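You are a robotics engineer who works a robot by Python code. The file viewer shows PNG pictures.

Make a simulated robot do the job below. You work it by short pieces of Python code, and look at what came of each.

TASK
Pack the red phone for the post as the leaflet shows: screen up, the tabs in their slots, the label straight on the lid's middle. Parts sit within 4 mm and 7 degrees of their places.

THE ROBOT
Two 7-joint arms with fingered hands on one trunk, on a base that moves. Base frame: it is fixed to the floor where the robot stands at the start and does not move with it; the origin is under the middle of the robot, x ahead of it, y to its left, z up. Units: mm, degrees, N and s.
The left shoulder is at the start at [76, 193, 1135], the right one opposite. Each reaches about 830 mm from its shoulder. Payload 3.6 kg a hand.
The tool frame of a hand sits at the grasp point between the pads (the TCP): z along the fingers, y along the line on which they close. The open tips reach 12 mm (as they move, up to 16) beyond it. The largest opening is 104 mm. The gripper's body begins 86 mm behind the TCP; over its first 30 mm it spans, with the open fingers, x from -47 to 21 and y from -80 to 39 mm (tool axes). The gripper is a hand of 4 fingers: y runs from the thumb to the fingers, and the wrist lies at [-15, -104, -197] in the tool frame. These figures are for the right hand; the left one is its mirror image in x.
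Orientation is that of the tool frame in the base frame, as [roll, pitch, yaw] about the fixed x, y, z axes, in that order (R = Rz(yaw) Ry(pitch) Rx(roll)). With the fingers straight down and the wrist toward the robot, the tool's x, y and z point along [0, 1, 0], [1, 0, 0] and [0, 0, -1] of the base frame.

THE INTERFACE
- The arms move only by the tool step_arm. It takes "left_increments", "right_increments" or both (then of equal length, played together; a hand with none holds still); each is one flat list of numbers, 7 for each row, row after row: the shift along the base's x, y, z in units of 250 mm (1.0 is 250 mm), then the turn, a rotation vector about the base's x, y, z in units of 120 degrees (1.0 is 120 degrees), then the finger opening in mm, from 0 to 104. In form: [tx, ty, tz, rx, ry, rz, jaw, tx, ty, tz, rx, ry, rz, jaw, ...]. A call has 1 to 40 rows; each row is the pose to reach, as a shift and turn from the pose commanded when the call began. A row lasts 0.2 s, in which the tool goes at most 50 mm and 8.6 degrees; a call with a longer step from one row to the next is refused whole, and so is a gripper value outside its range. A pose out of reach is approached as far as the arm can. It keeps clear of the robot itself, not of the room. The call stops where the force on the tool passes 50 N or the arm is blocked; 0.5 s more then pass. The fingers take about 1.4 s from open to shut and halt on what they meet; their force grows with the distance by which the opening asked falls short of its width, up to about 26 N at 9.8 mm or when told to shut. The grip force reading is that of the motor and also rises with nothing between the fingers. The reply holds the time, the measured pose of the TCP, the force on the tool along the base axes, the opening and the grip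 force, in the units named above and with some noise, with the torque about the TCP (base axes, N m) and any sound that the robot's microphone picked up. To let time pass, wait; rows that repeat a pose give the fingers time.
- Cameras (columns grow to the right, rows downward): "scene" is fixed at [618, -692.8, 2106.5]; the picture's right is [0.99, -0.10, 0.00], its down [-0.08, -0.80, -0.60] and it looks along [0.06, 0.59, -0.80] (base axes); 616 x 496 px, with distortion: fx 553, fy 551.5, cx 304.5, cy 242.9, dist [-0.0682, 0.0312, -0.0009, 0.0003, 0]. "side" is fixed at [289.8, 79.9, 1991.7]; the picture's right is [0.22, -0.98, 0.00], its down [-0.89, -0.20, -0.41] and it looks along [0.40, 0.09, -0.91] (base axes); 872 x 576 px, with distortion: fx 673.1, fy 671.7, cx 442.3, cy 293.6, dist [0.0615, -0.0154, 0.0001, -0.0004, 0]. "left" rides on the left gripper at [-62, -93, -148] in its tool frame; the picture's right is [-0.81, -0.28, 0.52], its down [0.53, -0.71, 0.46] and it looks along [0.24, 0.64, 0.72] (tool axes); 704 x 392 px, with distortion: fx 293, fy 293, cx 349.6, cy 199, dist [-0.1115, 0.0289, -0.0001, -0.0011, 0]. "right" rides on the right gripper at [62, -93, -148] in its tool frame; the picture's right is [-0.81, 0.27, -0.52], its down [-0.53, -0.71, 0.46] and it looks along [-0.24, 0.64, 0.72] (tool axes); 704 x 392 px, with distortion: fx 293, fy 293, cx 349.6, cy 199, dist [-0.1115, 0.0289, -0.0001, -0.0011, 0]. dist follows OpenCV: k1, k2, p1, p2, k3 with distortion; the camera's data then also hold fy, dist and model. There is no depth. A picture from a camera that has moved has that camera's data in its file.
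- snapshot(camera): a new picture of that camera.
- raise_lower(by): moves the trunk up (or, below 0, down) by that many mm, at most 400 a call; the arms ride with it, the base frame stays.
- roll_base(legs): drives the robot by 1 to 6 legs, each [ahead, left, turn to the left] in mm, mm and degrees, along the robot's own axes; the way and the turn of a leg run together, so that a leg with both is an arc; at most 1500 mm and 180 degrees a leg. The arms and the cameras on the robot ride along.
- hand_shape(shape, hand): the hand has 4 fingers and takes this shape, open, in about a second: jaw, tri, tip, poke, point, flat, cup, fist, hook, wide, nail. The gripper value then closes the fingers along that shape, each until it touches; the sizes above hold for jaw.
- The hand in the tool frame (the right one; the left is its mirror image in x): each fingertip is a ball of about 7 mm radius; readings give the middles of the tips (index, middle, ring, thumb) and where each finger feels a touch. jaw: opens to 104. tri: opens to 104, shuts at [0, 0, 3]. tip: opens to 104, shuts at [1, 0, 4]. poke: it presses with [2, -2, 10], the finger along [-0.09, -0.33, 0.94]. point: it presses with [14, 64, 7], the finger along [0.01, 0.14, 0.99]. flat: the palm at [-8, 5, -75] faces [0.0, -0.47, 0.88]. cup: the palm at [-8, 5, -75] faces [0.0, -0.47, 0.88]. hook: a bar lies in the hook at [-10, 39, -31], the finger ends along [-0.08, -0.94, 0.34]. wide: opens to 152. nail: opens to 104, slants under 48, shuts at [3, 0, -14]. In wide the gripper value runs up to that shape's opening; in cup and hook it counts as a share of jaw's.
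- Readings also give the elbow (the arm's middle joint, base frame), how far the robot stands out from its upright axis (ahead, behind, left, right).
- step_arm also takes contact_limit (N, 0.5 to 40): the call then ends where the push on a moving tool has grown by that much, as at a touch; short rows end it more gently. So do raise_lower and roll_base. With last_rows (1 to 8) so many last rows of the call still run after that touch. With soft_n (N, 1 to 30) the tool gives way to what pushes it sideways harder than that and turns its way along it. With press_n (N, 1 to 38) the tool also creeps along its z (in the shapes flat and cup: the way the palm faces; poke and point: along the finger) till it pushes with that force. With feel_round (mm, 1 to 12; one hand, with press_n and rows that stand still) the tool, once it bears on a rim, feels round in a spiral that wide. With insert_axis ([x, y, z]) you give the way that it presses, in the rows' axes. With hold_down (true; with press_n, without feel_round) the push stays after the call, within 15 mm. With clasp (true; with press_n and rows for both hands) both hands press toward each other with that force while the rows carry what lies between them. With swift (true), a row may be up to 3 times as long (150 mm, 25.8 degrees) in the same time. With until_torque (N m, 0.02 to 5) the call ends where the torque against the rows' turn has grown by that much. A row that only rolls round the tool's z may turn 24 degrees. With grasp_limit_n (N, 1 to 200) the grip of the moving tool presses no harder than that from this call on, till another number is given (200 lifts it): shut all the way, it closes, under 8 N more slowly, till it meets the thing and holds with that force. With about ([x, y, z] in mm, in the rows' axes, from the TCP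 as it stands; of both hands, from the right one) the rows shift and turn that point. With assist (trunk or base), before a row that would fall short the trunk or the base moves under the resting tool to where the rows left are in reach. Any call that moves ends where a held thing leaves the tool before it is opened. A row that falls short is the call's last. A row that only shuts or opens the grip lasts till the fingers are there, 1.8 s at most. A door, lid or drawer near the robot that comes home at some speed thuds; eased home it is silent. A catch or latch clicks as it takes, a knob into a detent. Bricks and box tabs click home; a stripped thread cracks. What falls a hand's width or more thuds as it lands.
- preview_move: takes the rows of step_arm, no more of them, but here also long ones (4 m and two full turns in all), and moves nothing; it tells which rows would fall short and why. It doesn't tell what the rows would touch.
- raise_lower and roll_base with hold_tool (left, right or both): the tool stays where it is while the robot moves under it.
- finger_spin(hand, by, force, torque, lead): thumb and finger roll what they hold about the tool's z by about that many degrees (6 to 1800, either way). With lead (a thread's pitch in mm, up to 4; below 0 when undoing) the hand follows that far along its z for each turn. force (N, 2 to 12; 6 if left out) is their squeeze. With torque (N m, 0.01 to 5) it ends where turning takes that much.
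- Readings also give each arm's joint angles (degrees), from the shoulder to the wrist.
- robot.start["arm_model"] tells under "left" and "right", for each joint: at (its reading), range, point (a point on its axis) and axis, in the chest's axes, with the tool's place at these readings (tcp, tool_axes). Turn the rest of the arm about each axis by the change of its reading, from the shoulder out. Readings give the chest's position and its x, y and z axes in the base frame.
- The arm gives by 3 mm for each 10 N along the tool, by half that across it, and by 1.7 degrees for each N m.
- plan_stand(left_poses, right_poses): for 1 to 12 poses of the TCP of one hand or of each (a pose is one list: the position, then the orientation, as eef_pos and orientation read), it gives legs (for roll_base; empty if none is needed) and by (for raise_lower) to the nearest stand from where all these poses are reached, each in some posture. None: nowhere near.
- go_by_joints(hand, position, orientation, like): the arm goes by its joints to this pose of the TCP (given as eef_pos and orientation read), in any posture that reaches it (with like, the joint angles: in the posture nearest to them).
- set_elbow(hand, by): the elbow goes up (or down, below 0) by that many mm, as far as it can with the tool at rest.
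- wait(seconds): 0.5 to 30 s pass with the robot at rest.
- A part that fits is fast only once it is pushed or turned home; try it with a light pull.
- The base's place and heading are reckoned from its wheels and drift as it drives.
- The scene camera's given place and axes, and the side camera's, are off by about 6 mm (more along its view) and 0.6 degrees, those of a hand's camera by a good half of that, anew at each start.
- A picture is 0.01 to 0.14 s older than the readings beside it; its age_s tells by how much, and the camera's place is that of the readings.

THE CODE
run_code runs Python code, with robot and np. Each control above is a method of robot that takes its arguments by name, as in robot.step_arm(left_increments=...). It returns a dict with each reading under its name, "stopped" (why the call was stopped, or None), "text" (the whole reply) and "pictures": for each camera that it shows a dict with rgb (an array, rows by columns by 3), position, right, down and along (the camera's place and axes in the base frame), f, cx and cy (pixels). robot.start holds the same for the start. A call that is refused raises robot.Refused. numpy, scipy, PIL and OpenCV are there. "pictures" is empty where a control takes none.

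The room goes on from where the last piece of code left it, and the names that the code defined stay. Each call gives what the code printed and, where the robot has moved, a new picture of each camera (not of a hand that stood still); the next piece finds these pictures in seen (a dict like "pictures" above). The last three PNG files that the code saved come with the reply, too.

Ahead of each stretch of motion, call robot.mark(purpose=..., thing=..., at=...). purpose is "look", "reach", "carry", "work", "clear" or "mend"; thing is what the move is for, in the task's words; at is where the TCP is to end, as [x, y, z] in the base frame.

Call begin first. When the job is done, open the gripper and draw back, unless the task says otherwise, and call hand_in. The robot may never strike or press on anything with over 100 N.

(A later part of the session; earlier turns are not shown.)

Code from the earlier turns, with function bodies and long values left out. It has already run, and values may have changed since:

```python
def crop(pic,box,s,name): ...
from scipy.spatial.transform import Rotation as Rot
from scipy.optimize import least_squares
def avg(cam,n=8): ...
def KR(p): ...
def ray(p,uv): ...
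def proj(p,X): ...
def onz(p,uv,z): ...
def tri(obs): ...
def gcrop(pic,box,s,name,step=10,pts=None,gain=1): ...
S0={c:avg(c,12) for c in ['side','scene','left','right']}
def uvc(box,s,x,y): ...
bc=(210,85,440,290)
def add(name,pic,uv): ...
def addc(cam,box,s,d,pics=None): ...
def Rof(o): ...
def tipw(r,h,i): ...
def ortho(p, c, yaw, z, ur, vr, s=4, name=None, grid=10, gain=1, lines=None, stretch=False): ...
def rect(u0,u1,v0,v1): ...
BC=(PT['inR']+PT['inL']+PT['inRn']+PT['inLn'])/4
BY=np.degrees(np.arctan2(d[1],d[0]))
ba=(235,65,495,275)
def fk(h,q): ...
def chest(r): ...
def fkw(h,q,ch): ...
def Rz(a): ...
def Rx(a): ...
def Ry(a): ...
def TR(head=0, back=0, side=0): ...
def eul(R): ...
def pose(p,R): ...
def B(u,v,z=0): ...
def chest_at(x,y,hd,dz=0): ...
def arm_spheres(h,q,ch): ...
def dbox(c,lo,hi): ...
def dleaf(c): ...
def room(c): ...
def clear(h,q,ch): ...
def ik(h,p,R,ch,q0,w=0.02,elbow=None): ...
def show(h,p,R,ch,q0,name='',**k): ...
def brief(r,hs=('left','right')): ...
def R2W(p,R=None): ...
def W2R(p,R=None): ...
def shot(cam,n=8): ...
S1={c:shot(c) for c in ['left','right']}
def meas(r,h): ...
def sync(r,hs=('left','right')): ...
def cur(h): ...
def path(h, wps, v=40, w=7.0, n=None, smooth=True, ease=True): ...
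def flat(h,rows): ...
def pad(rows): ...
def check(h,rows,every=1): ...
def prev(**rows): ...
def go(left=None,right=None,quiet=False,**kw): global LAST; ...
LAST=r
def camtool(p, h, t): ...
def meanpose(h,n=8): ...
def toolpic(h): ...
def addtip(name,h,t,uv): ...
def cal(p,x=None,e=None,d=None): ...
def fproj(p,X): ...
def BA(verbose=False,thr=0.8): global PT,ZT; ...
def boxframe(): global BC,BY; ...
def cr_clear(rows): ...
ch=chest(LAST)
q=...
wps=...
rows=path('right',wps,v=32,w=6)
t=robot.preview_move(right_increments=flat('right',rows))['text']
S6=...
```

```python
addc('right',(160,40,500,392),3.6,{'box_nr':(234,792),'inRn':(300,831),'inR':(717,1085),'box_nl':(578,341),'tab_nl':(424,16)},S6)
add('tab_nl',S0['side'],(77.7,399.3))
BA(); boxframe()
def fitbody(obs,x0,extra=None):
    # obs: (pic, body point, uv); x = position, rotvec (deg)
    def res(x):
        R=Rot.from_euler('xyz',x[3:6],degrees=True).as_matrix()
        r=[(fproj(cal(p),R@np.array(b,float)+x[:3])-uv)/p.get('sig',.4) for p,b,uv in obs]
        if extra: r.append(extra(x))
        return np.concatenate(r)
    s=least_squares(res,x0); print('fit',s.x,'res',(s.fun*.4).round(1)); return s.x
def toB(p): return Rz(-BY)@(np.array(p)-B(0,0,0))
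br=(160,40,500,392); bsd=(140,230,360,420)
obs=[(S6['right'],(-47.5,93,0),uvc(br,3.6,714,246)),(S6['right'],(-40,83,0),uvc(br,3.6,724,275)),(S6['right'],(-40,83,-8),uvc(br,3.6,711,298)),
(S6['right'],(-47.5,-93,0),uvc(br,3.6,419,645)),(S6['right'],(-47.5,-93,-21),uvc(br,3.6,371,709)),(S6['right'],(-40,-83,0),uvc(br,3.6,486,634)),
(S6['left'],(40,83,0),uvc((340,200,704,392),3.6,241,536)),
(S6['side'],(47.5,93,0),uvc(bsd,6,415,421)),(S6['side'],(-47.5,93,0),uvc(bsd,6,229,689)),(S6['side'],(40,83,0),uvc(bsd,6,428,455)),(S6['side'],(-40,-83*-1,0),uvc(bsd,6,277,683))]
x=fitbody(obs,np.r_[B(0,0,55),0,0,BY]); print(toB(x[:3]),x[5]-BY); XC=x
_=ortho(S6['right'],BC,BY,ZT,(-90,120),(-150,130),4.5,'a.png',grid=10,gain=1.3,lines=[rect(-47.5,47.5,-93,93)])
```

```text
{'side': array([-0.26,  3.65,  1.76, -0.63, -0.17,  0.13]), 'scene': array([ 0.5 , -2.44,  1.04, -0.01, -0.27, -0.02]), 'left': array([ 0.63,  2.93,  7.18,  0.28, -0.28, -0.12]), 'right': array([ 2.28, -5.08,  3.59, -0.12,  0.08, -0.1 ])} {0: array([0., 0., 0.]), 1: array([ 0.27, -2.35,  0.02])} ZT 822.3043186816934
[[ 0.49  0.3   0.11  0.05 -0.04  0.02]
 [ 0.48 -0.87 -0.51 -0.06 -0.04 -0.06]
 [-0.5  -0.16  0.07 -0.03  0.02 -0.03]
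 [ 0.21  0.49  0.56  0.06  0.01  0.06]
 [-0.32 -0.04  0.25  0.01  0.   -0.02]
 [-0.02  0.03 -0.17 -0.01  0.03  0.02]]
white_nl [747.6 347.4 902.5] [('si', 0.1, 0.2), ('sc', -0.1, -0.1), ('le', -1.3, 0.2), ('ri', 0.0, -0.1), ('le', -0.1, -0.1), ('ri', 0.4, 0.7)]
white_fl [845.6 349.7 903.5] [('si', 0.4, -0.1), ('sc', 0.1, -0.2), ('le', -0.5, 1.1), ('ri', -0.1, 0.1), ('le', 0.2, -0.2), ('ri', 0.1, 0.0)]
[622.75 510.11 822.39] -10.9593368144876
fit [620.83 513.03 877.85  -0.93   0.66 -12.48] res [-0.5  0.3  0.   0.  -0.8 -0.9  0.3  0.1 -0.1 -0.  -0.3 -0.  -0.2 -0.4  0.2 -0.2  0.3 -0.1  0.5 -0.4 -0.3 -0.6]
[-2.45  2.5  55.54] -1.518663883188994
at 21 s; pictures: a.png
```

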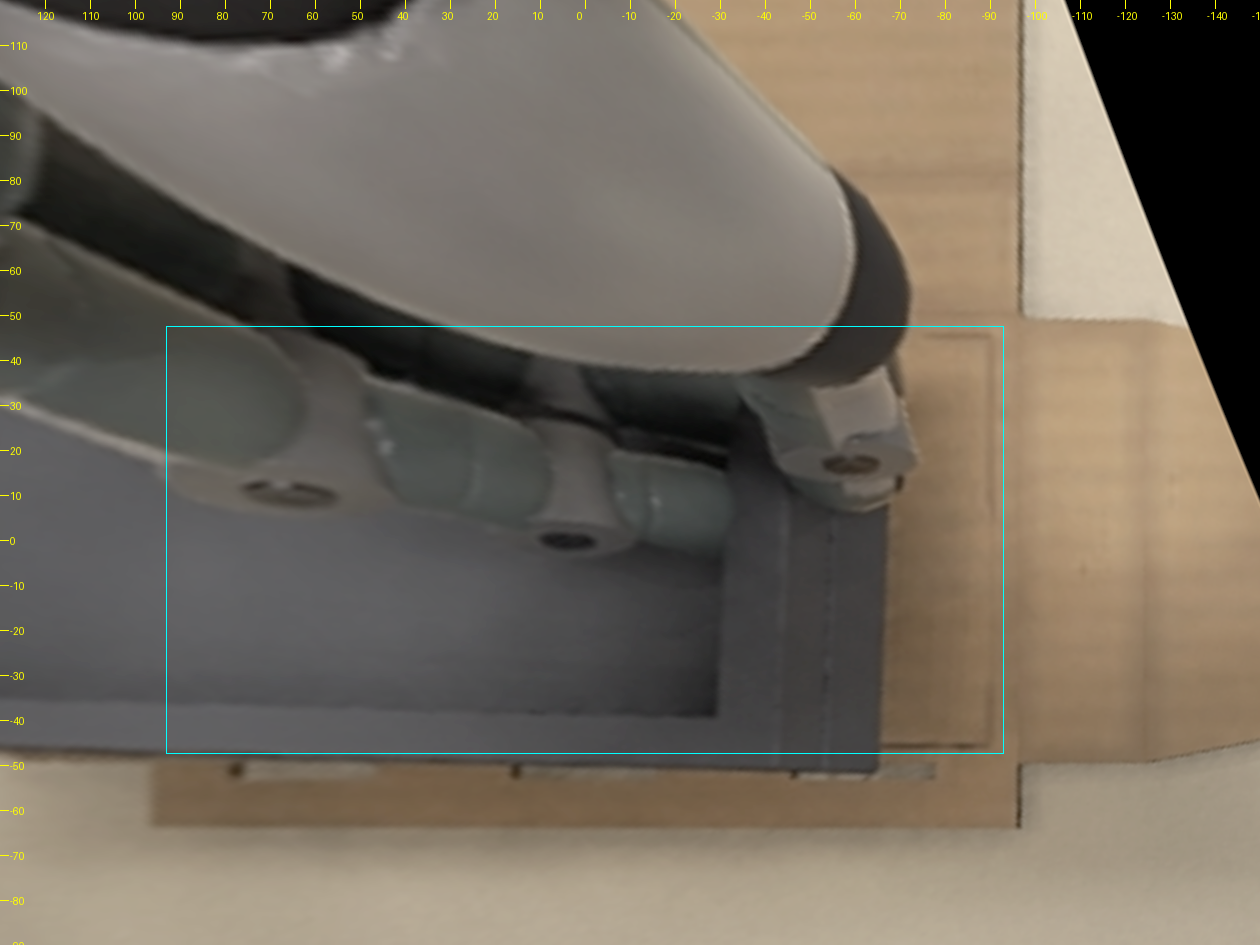

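```python
def regoal(h,xb,ptarget,Rtarget):
    p,R=cur(h); Rb=Rot.from_euler('xyz',xb[3:6],degrees=True).as_matrix(); D=Rtarget@Rb.T
    return D@(p-xb[:3])+ptarget,D@R
p1,R1=regoal('right',XC,B(0,0,28),Rz(BY)); print(p1,eul(R1))
r=go(right=path('right',[(p1,R1,0)],v=9),quiet=True); print(r['stopped'],meas(r,'right')[0],r['right_wrist_force'])
S7={c:shot(c,4) for c in ['right','left','side']}
_=ortho(S7['right'],BC,BY,ZT+28,(-80,70),(-130,130),5,'a.png',grid=10,gain=1.4,lines=[rect(-47.5,47.5,-93,93),rect(-40,40,-83,83)])
_=ortho(S7['side'],BC,BY,ZT+28,(-80,70),(-130,130),5,'b.png',grid=10,gain=1.4,lines=[rect(-47.5,47.5,-93,93),rect(-40,40,-83,83)])
_=ortho(S7['left'],BC,BY,ZT+28,(-80,70),(-130,130),5,'c.png',grid=10,gain=1.4,lines=[rect(-47.5,47.5,-93,93),rect(-40,40,-83,83)])
```

```text
[609.61 420.68 848.44] [171.13887147391412, 0.7427439358922335, 174.53841177257564]
None [608.8  419.95 847.6 ] [1.1, 0.1, 0.0]
at 22 s; pictures: scene, right, side, a.png, b.png, c.png
```

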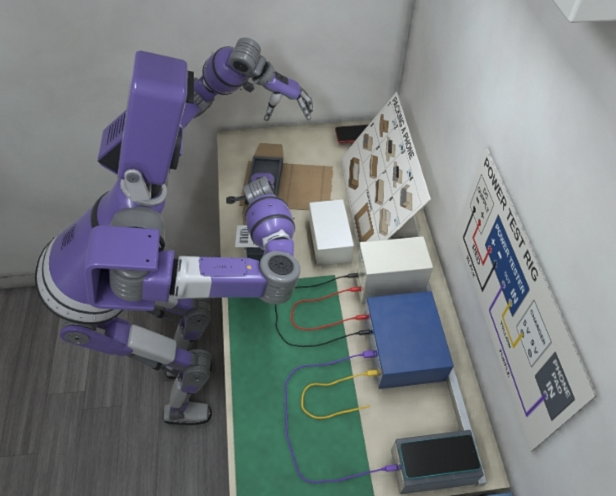

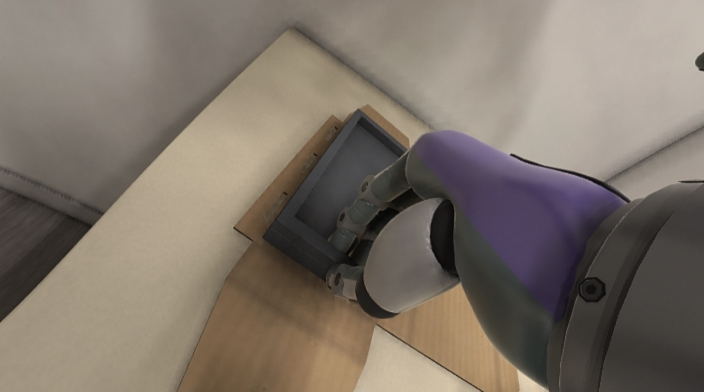

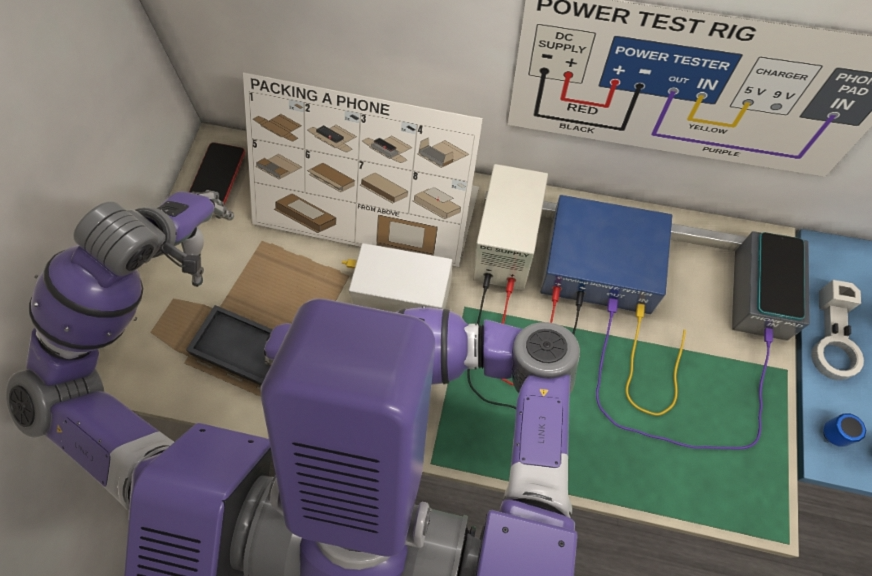

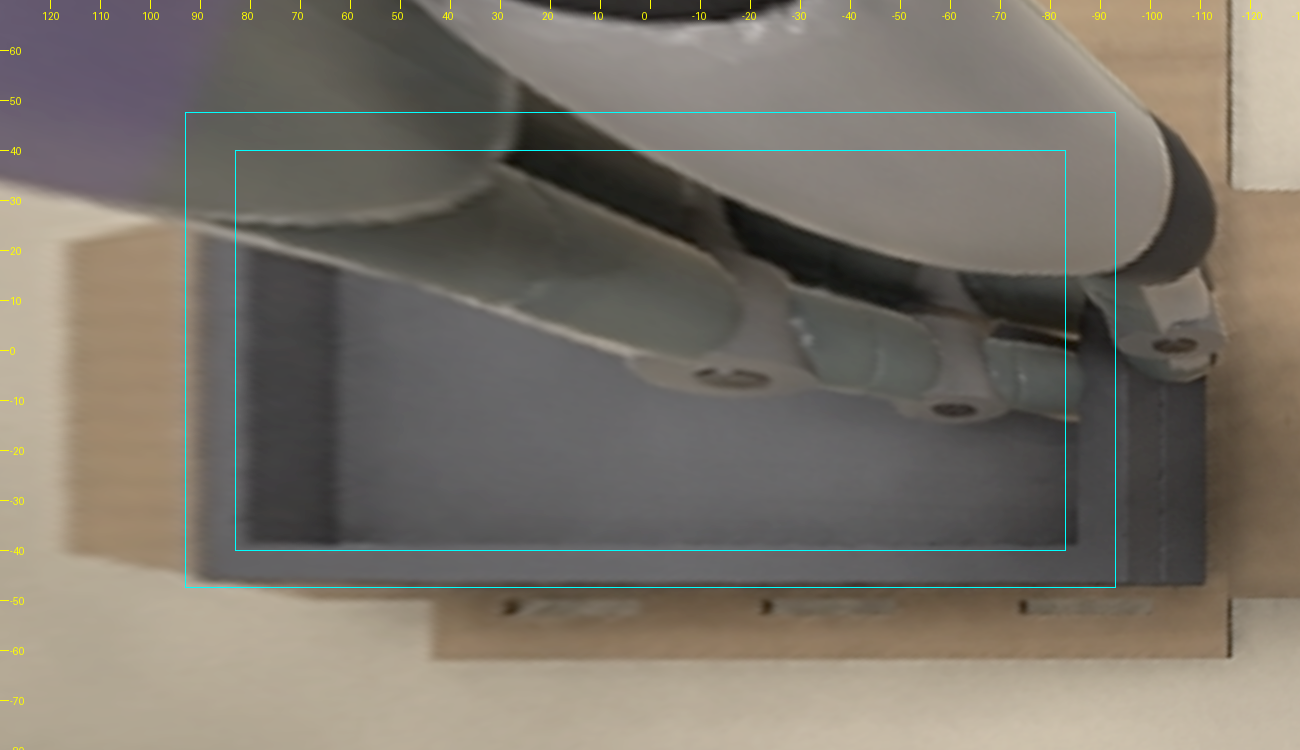

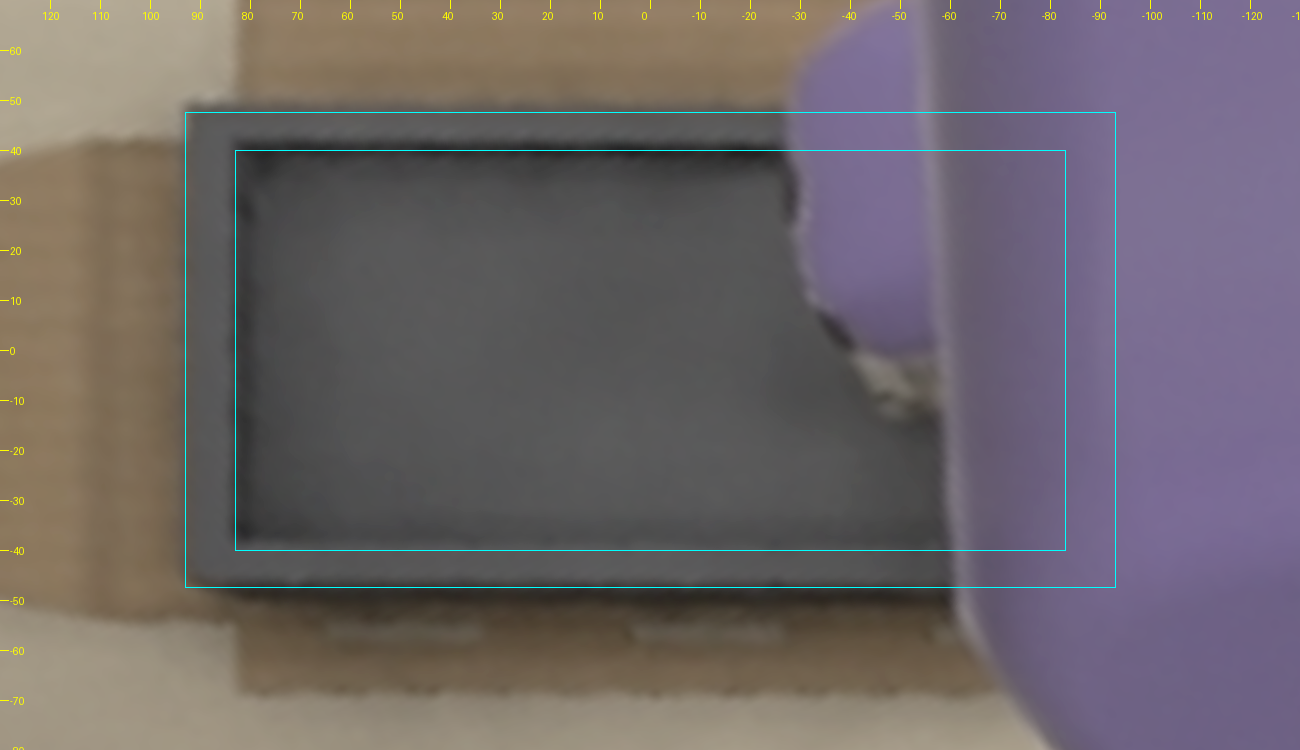

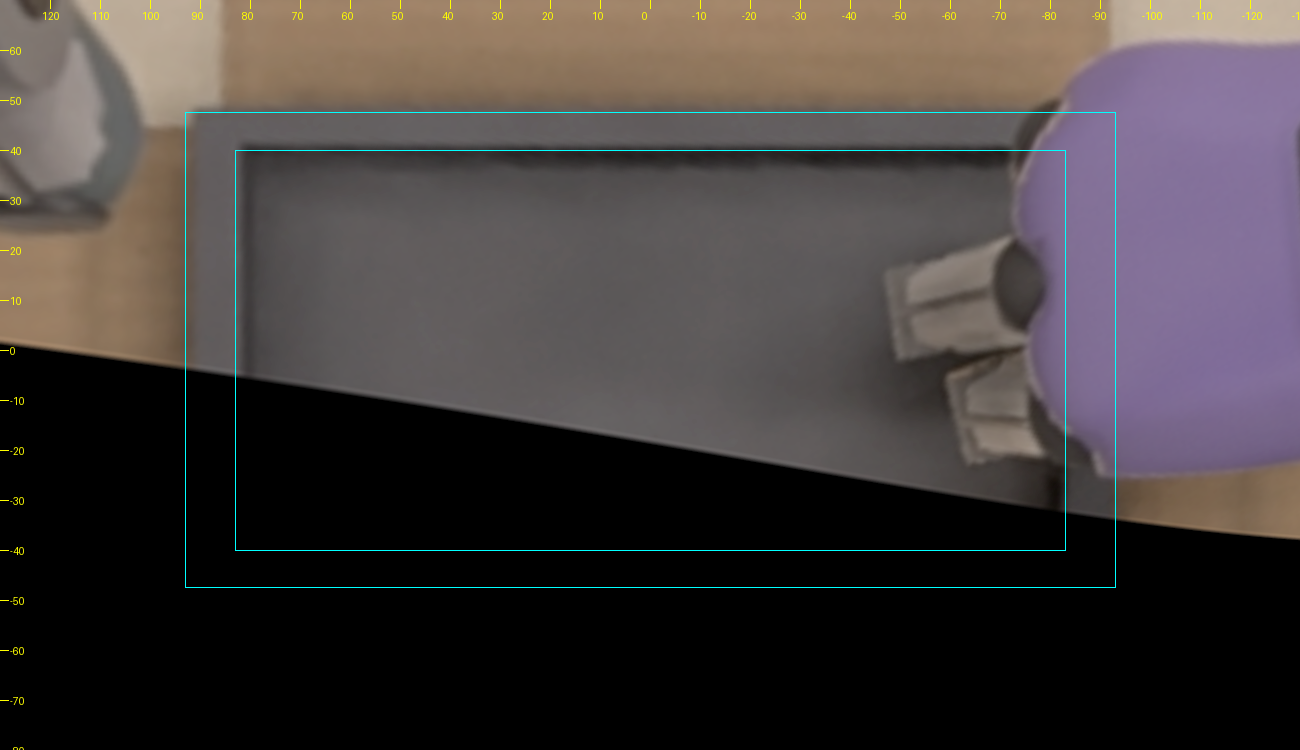

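```python
p2=p1+Rz(BY)@np.array([-1.1,1.0,0])
rows=[(p2+[0,0,-d],R1,0.) for d in (2,4,6,8,10,12)]
r=go(right=rows,contact_limit=2.0)
S8={c:shot(c,4) for c in ['right','left','side']}
for c,f in zip(['right','side','left'],'abc'):
    _=ortho(S8[c],BC,BY,ZT+21,(-80,70),(-130,130),5,f+'.png',grid=10,gain=1.4,lines=[rect(-47.5,47.5,-93,93),rect(-40,40,-83,83)])
```

```text
t 23.2 stopped: stopped in row 3 (right hand): the force on the tool changed by as much as was asked; the commanded pose now lies on the row's line, as far along as the tool got
right [609.0, 423.8, 846.7] [171.1, 0.9, 174.3] F [0.2, 0.3, 0.5] M [-0.02, 0.01, -0.01] w 9.8 gf 12.4 tri 
   tips [[8.0, 12.3, 3.5], [-9.3, 10.9, 2.8], [-24.9, -4.9, -65.8], [0.3, -8.5, 2.2]] q [106.3, 3.2, -96.8, 102.8, -123.7, 42.9, -155.6] el [632.1, 3.7, 1052.5]
  | right_touch: [[9.2, 7.7, 2.3], [-8.1, 6.4, 3.0], -, [0.2, -3.0, 2.8]]
  | right joints allow a turn about the tool's z of: [100.0, -10.0]
  | robot x, y, heading: [254.7, 184.6, -0.2]
  | chest position: [313.9, 186.5, 1144.1]
  | stopped in row 3 (right hand): the force on the tool changed by as much as was asked; the commanded pose now lies on the row's line, as far along as the tool got
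  world right [609.2  421.55 846.7 ]
at 23 s; pictures: scene, side, a.png, b.png, c.png
```

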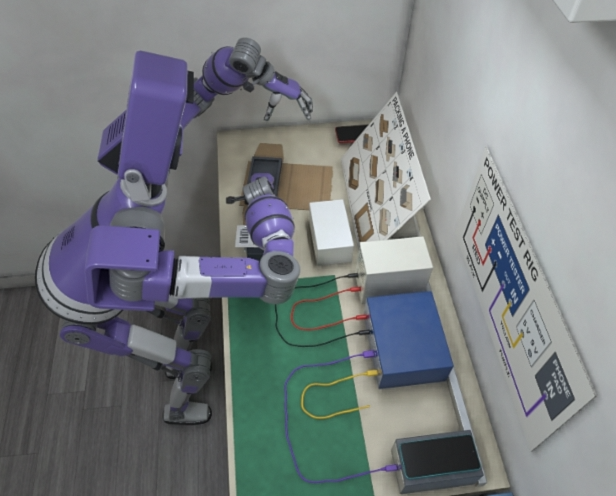

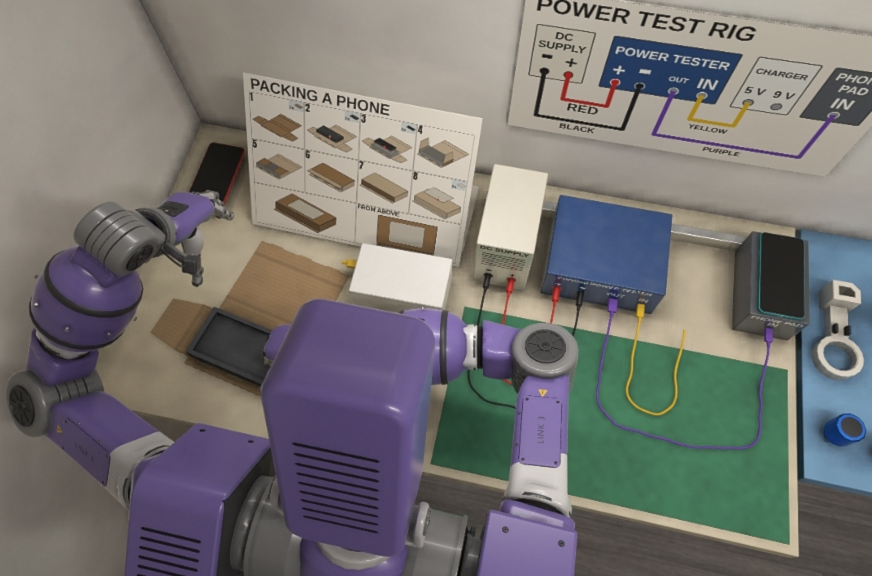

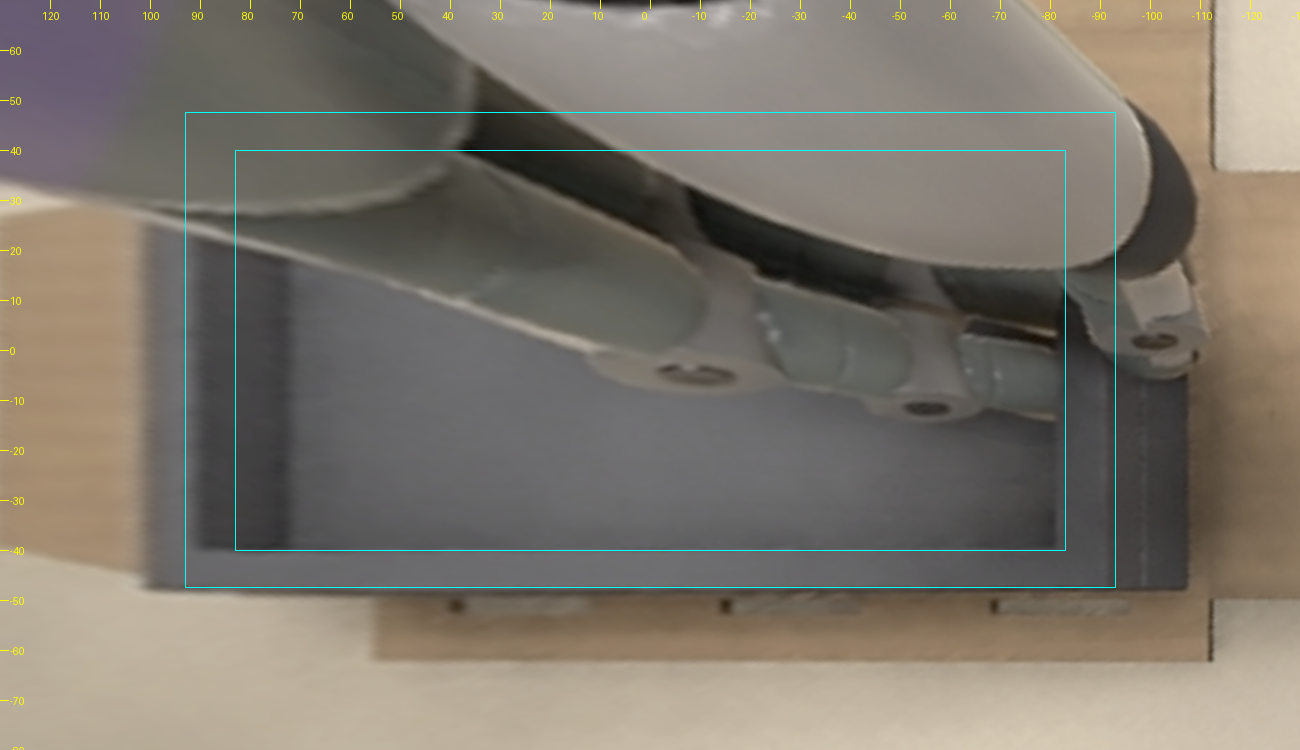

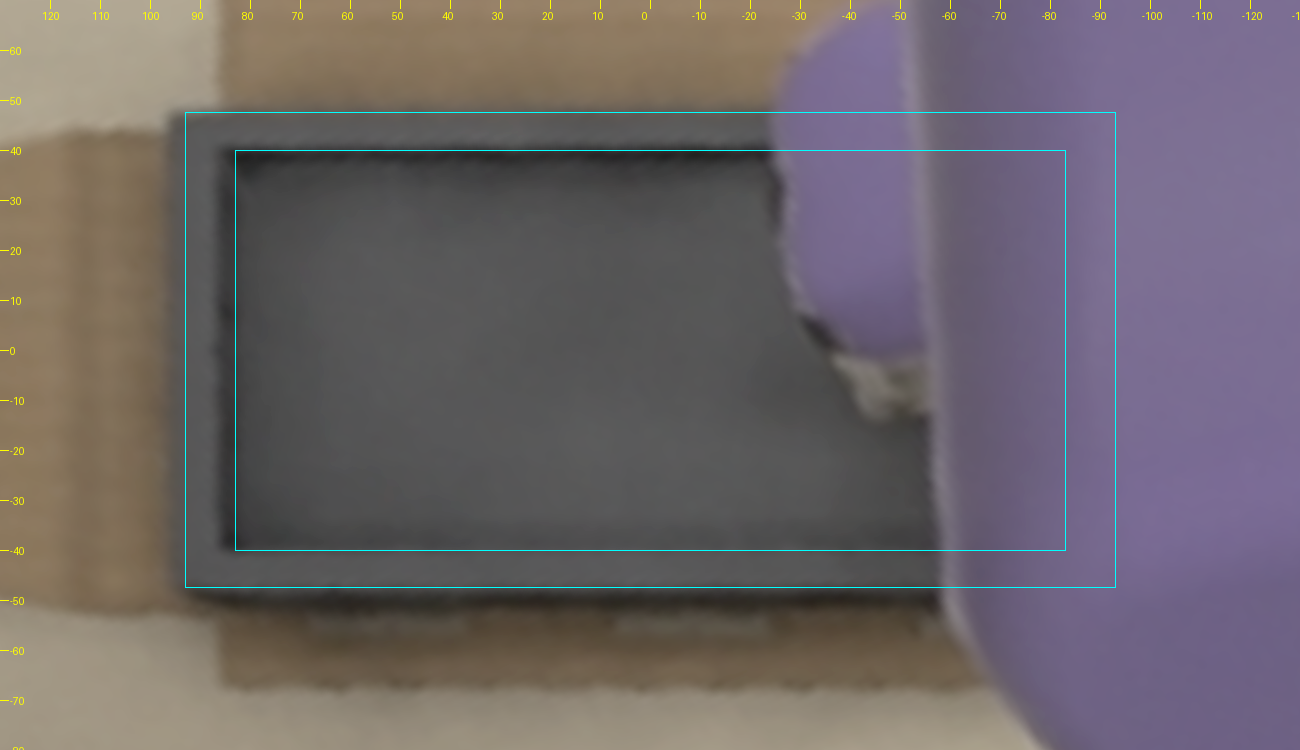

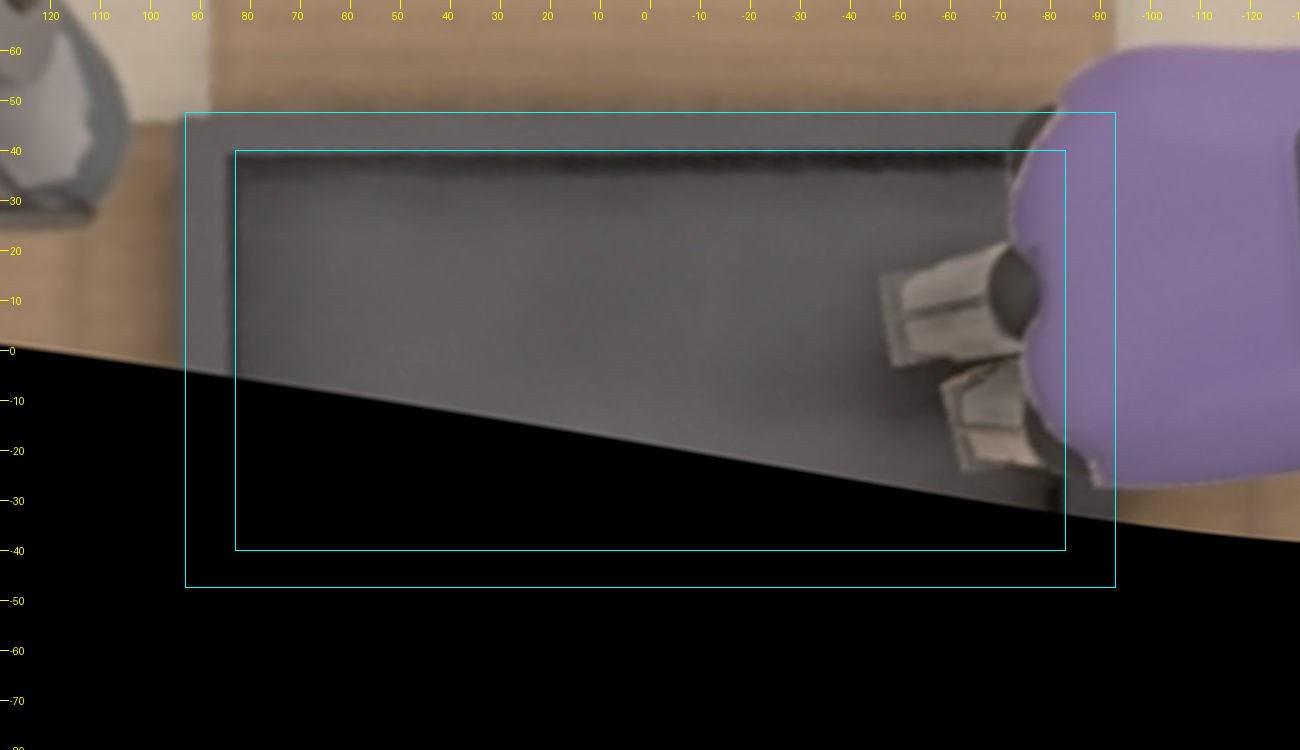

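```python
_=ortho(S0['side'],(0,0),0,830,(840,1080),(600,800),5,'a.png',grid=10,gain=1.5)
_=ortho(S0['scene'],(0,0),0,830,(840,1080),(600,800),5,'b.png',grid=10,gain=1.5)
_=ortho(S1['right'],(0,0),0,830,(840,1080),(600,800),5,'c.png',grid=10,gain=1.5)
print(PT['leaf_bl'],PT['leaf_tr'],PT['tab_nl'])
sd,sc=cal(S0['side']),cal(S0['scene']);print(tri([(sd,uvc(ba,5,40,38)),(sc,uvc(bc,6,1119,40))]))
```

```text
[878.9  593.03 827.15] [1027.42  171.52 1085.19] [476.37 769.97 820.29]
(array([1029.7,  591.3, 1086.5]), [array([0., 0.]), array([ 0., -0.])])
at 23 s; pictures: a.png, b.png, c.png
```

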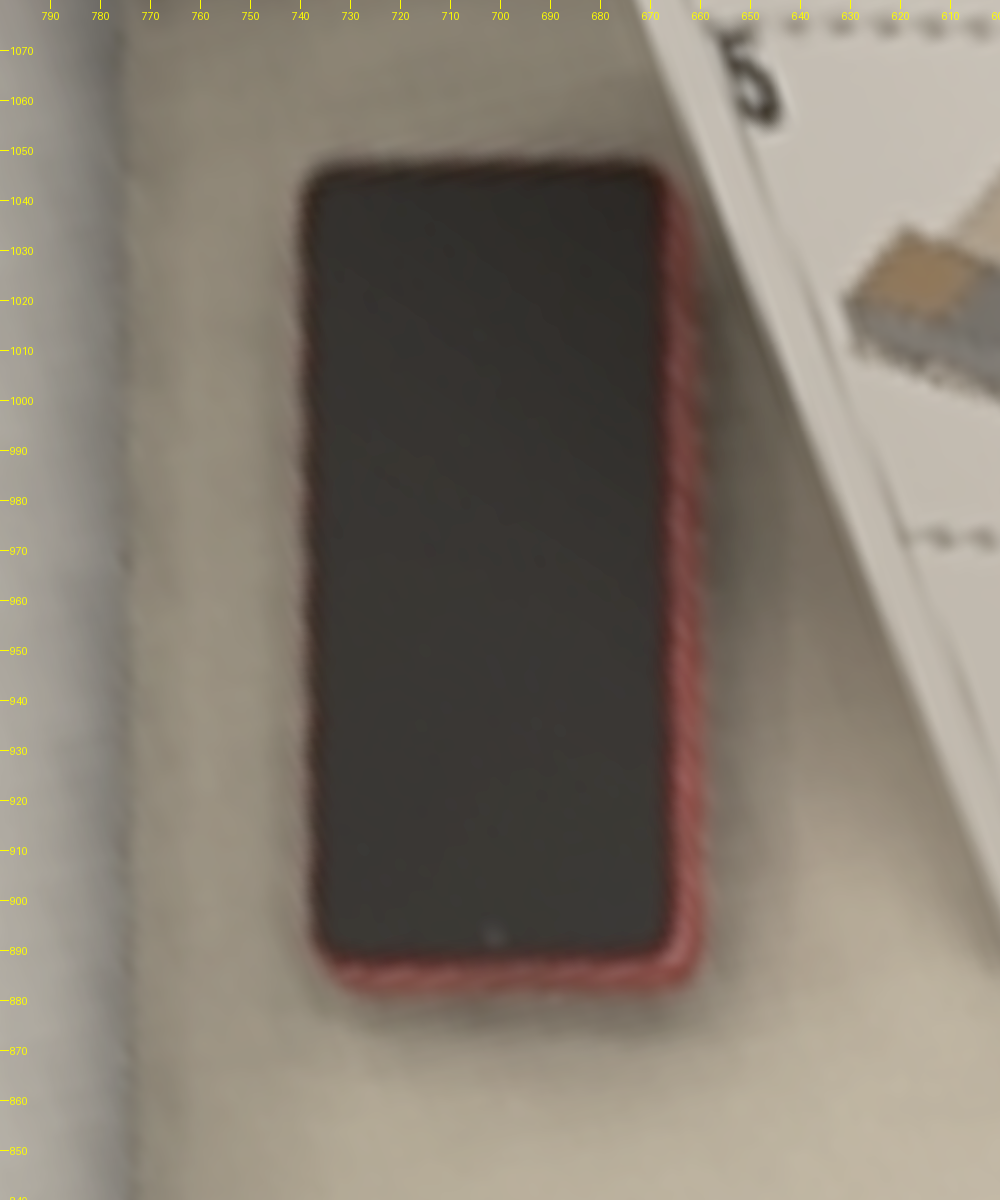

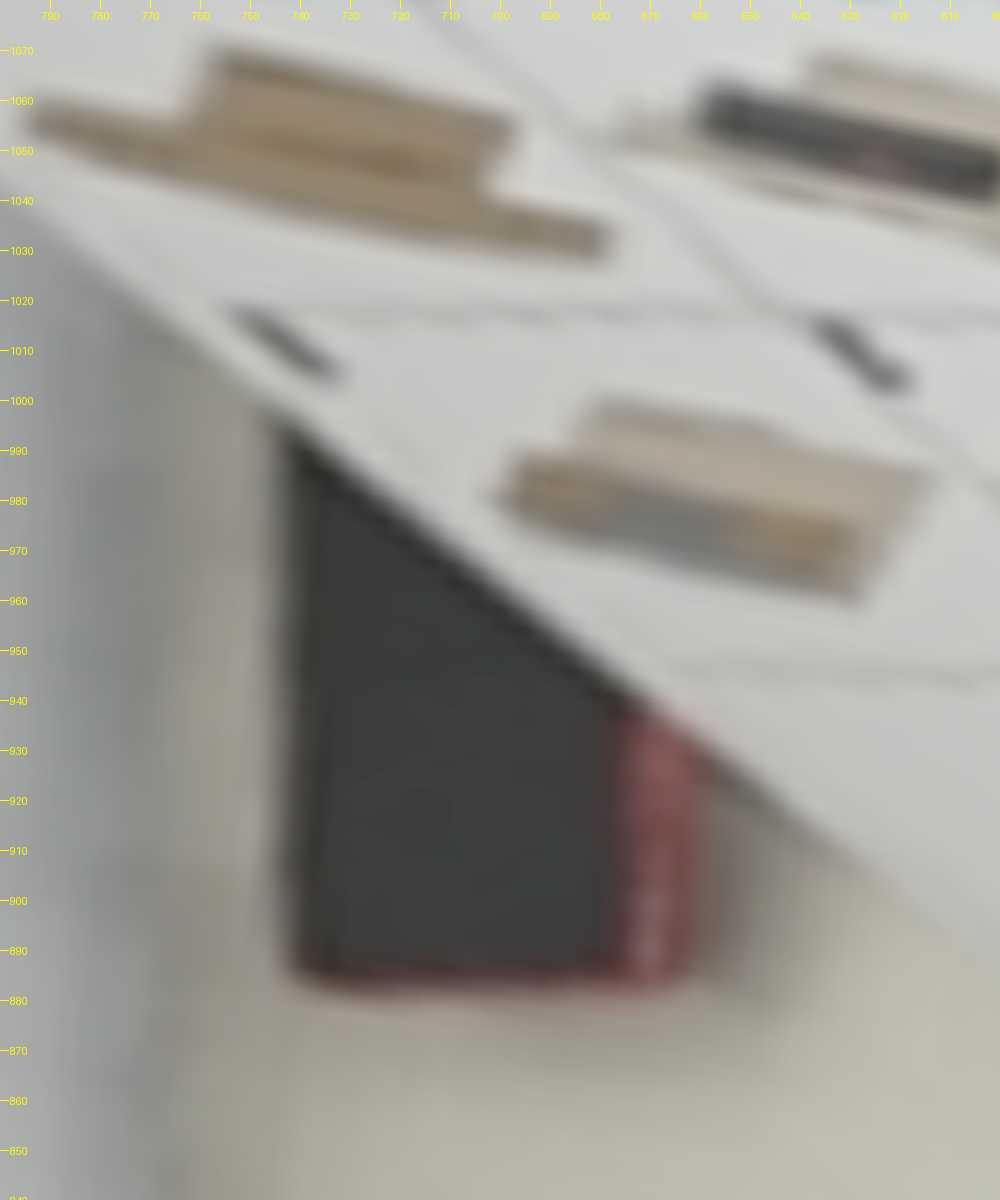

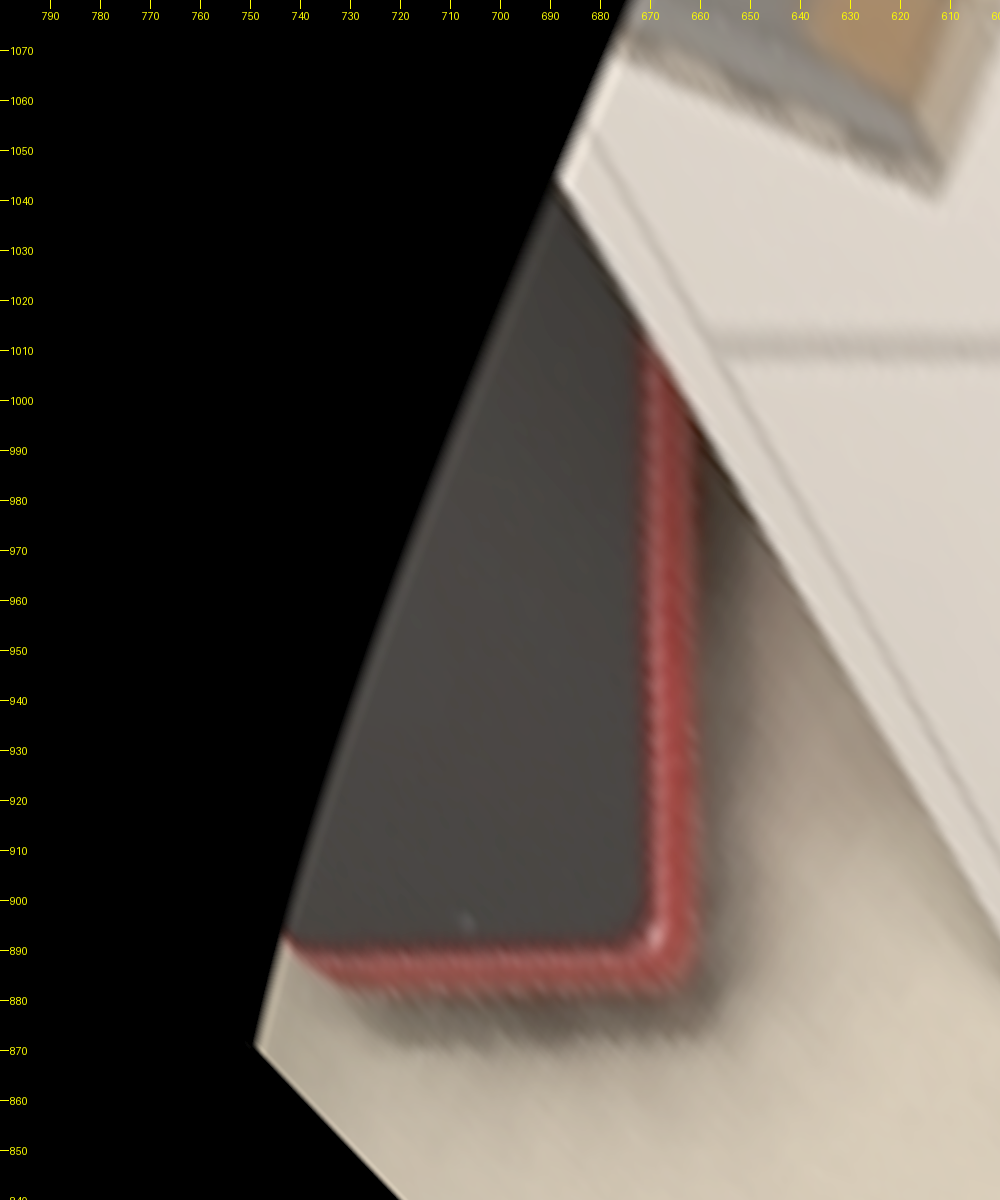

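```python
robot.mark(purpose='clear',thing='foam cradle',at=[600,330,985])
p,R=cur('right')
r=go(right=[(p,R,14.),(p+[0,0,.5],R,22.),(p+[0,0,4],R,28.),(p+[0,0,16],R,30.)],quiet=True); print(r['stopped'],r['right_grip_width'])
Rph=TR(83,0,-6)
rowsR=path('right',[(p+[0,-5,60],R,30),((598,335,985),TR(80,4),40)],v=30)
rowsL=path('left',[((780,600,1010),TR(35,0,-3),98),((845,682,905),Rph,92)],v=30,w=6.5)
prev(left=rowsL,right=rowsR)
q=np.array(LAST['left_joint angles']); ch=chest(LAST)
for (pp,RR,j) in rowsL:
    q,e=ik('left',pp,RR,ch,q); print(pp.round(0),q.round(0),round(e,1),clear('left',q,ch))
```

```text
None 29.6
left rows 14 min clearance (45, 'el', 'wall') max ik err 0.0 end q [  80.   45.  -23.   76.   13. -103.   79.] elbow [ 524.  590. 1004.]
right rows 14 min clearance (66, 'h2', 'printer') max ik err 0.0 end q [ 123.   16.  -84.  121. -104.   57. -150.] elbow [ 637.  -69. 1150.]
every row is in reach
left fingertips at the last pose, as now bent (base frame): [[858.0, 741.0, 903.0], [841.0, 744.0, 900.0], [824.0, 747.0, 903.0], [838.0, 625.0, 904.0]]
right fingertips at the last pose, as now bent (base frame): [[593.0, 361.0, 982.0], [610.0, 358.0, 982.0], [620.0, 322.0, 1039.0], [593.0, 315.0, 980.0]]
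[ 714.  540. 1061.] [  70.   65.    0.  121.   68. -105.   31.] 0.0 [(45, 'el', 'wall'), (81, 'fa', 'wall'), (108, 'ball', 'wall')]
[ 726.  551. 1052.] [  69.   65.   -2.  119.   63. -105.   35.] 0.0 [(46, 'el', 'wall'), (82, 'fa', 'wall'), (108, 'ball', 'wall')]
[ 739.  563. 1041.] [  70.   64.   -4.  117.   58. -105.   38.] 0.0 [(49, 'el', 'wall'), (83, 'fa', 'wall'), (107, 'ball', 'wall')]
[ 753.  575. 1031.] [  70.   63.   -6.  115.   53. -104.   42.] 0.0 [(52, 'el', 'wall'), (84, 'fa', 'wall'), (107, 'ball', 'wall')]
[ 766.  588. 1021.] [  71.   61.   -9.  112.   49. -105.   46.] 0.0 [(57, 'el', 'wall'), (87, 'fa', 'wall'), (107, 'ball', 'wall')]
[ 779.  600. 1009.] [  72.   60.  -11.  109.   44. -105.   49.] 0.0 [(62, 'el', 'wall'), (89, 'fa', 'wall'), (107, 'ball', 'wall')]
[789. 611. 996.] [  72.   58.  -13.  106.   39. -105.   53.] 0.0 [(66, 'el', 'wall'), (92, 'fa', 'wall'), (108, 'ball', 'wall')]
[797. 622. 982.] [  73.   57.  -15.  103.   35. -105.   58.] 0.0 [(71, 'el', 'wall'), (95, 'fa', 'wall'), (109, 'ball', 'wall')]
[806. 633. 968.] [  73.   55.  -16.  100.   30. -105.   62.] 0.0 [(77, 'el', 'wall'), (99, 'fa', 'wall'), (100, 'h3', 'wall')]
[815. 644. 954.] [  74.   53.  -18.   96.   26. -105.   66.] 0.0 [(84, 'el', 'wall'), (91, 'h3', 'wall'), (103, 'fa', 'wall')]
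[823. 655. 940.] [  75.   51.  -20.   91.   22. -105.   69.] 0.0 [(82, 'h3', 'wall'), (92, 'el', 'wall'), (107, 'fa', 'wall')]
[832. 666. 926.] [  77.   49.  -21.   86.   19. -104.   73.] 0.0 [(73, 'h3', 'wall'), (101, 'el', 'wall'), (106, 'h2', 'wall')]
[840. 675. 914.] [  78.   46.  -22.   80.   15. -104.   77.] 0.0 [(65, 'h3', 'wall'), (99, 'h2', 'wall'), (108, 'cam', 'leaf')]
[845. 682. 905.] [  80.   45.  -23.   76.   13. -103.   79.] 0.0 [(59, 'h3', 'wall'), (94, 'cam', 'leaf'), (94, 'h2', 'wall')]
at 25 s; pictures: scene, right, side
```

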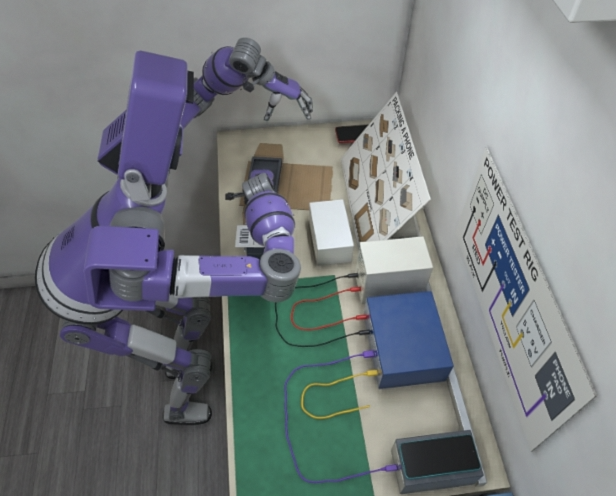

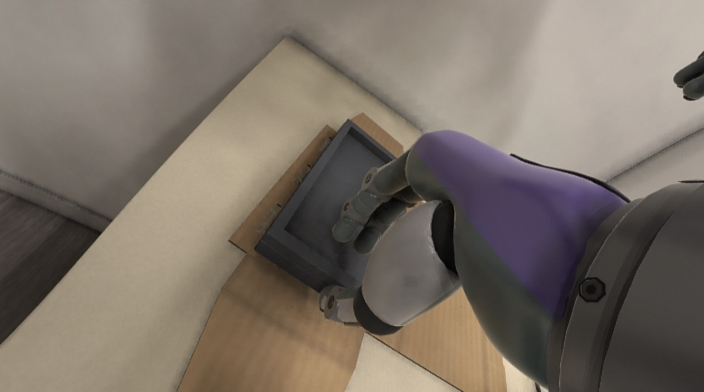

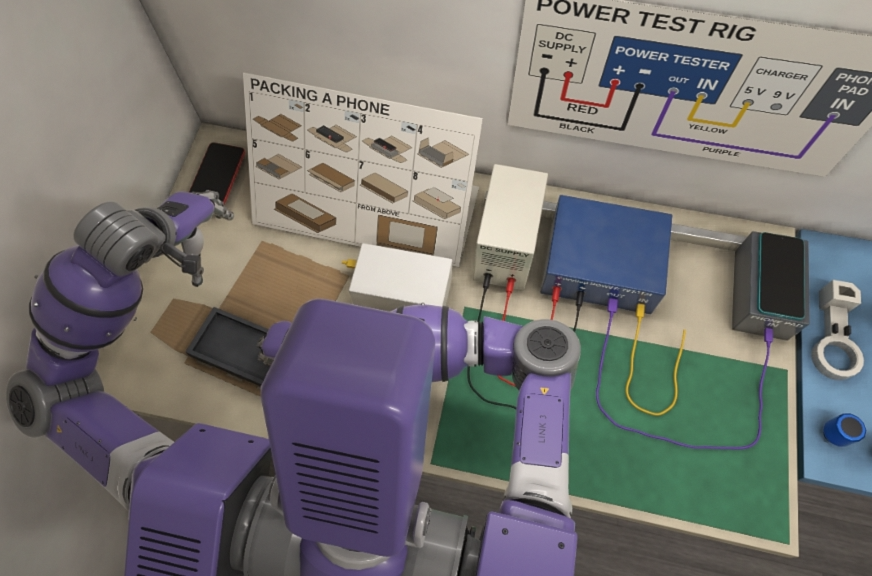

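```python
robot.mark(purpose='reach',thing='red phone',at=[905,699,838])
r=go(left=rowsL,right=rowsR)
S9={c:shot(c) for c in ['right','left','side','scene']}
gcrop(S9['left'],(250,60,620,392),3.6,'a.png',step=20,gain=1.4)
gcrop(S9['right'],(150,30,520,392),3.4,'b.png',step=20,gain=1.4)
gcrop(S9['scene'],(200,40,420,240),6,'c.png',step=20,gain=1.2)
```

```text
t 28.2 stopped: None
left [843.0, 683.6, 907.0] [-179.8, 5.8, 173.1] F [1.1, -1.5, -0.9] M [-0.01, 0.03, -0.06] w 89.0 gf 0.1 jaw 
   tips [[-5.9, 53.6, 3.8], [10.5, 53.7, 4.0], [27.2, 54.4, 0.4], [0.6, -54.6, 1.2]] q [80.8, 47.1, -26.2, 76.2, 16.7, -102.7, 80.9] el [523.2, 594.9, 1013.8]
right [596.6, 337.1, 984.3] [175.9, -0.4, 170.3] F [-0.2, -0.4, -0.2] M [0.0, -0.01, -0.02] w 40.1 gf 0.0 tri 
   tips [[8.0, 26.5, 4.5], [-9.1, 27.0, 3.4], [-25.3, -7.0, -55.1], [-0.1, -28.5, 3.2]] q [122.6, 16.0, -84.1, 120.6, -103.5, 57.3, -150.8] el [636.2, -66.9, 1149.6]
  | left joints allow a turn about the tool's z of: [130.0, -50.0]
  | right joints allow a turn about the tool's z of: [140.0, -10.0]
  | robot x, y, heading: [254.7, 184.6, -0.2]
  | chest position: [314.1, 186.5, 1144.1]
  world left [843.14 681.41 907.  ]
  world right [596.83 334.84 984.3 ]
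at 28 s; pictures: scene, right, left, side, a.png, b.png, c.png
```

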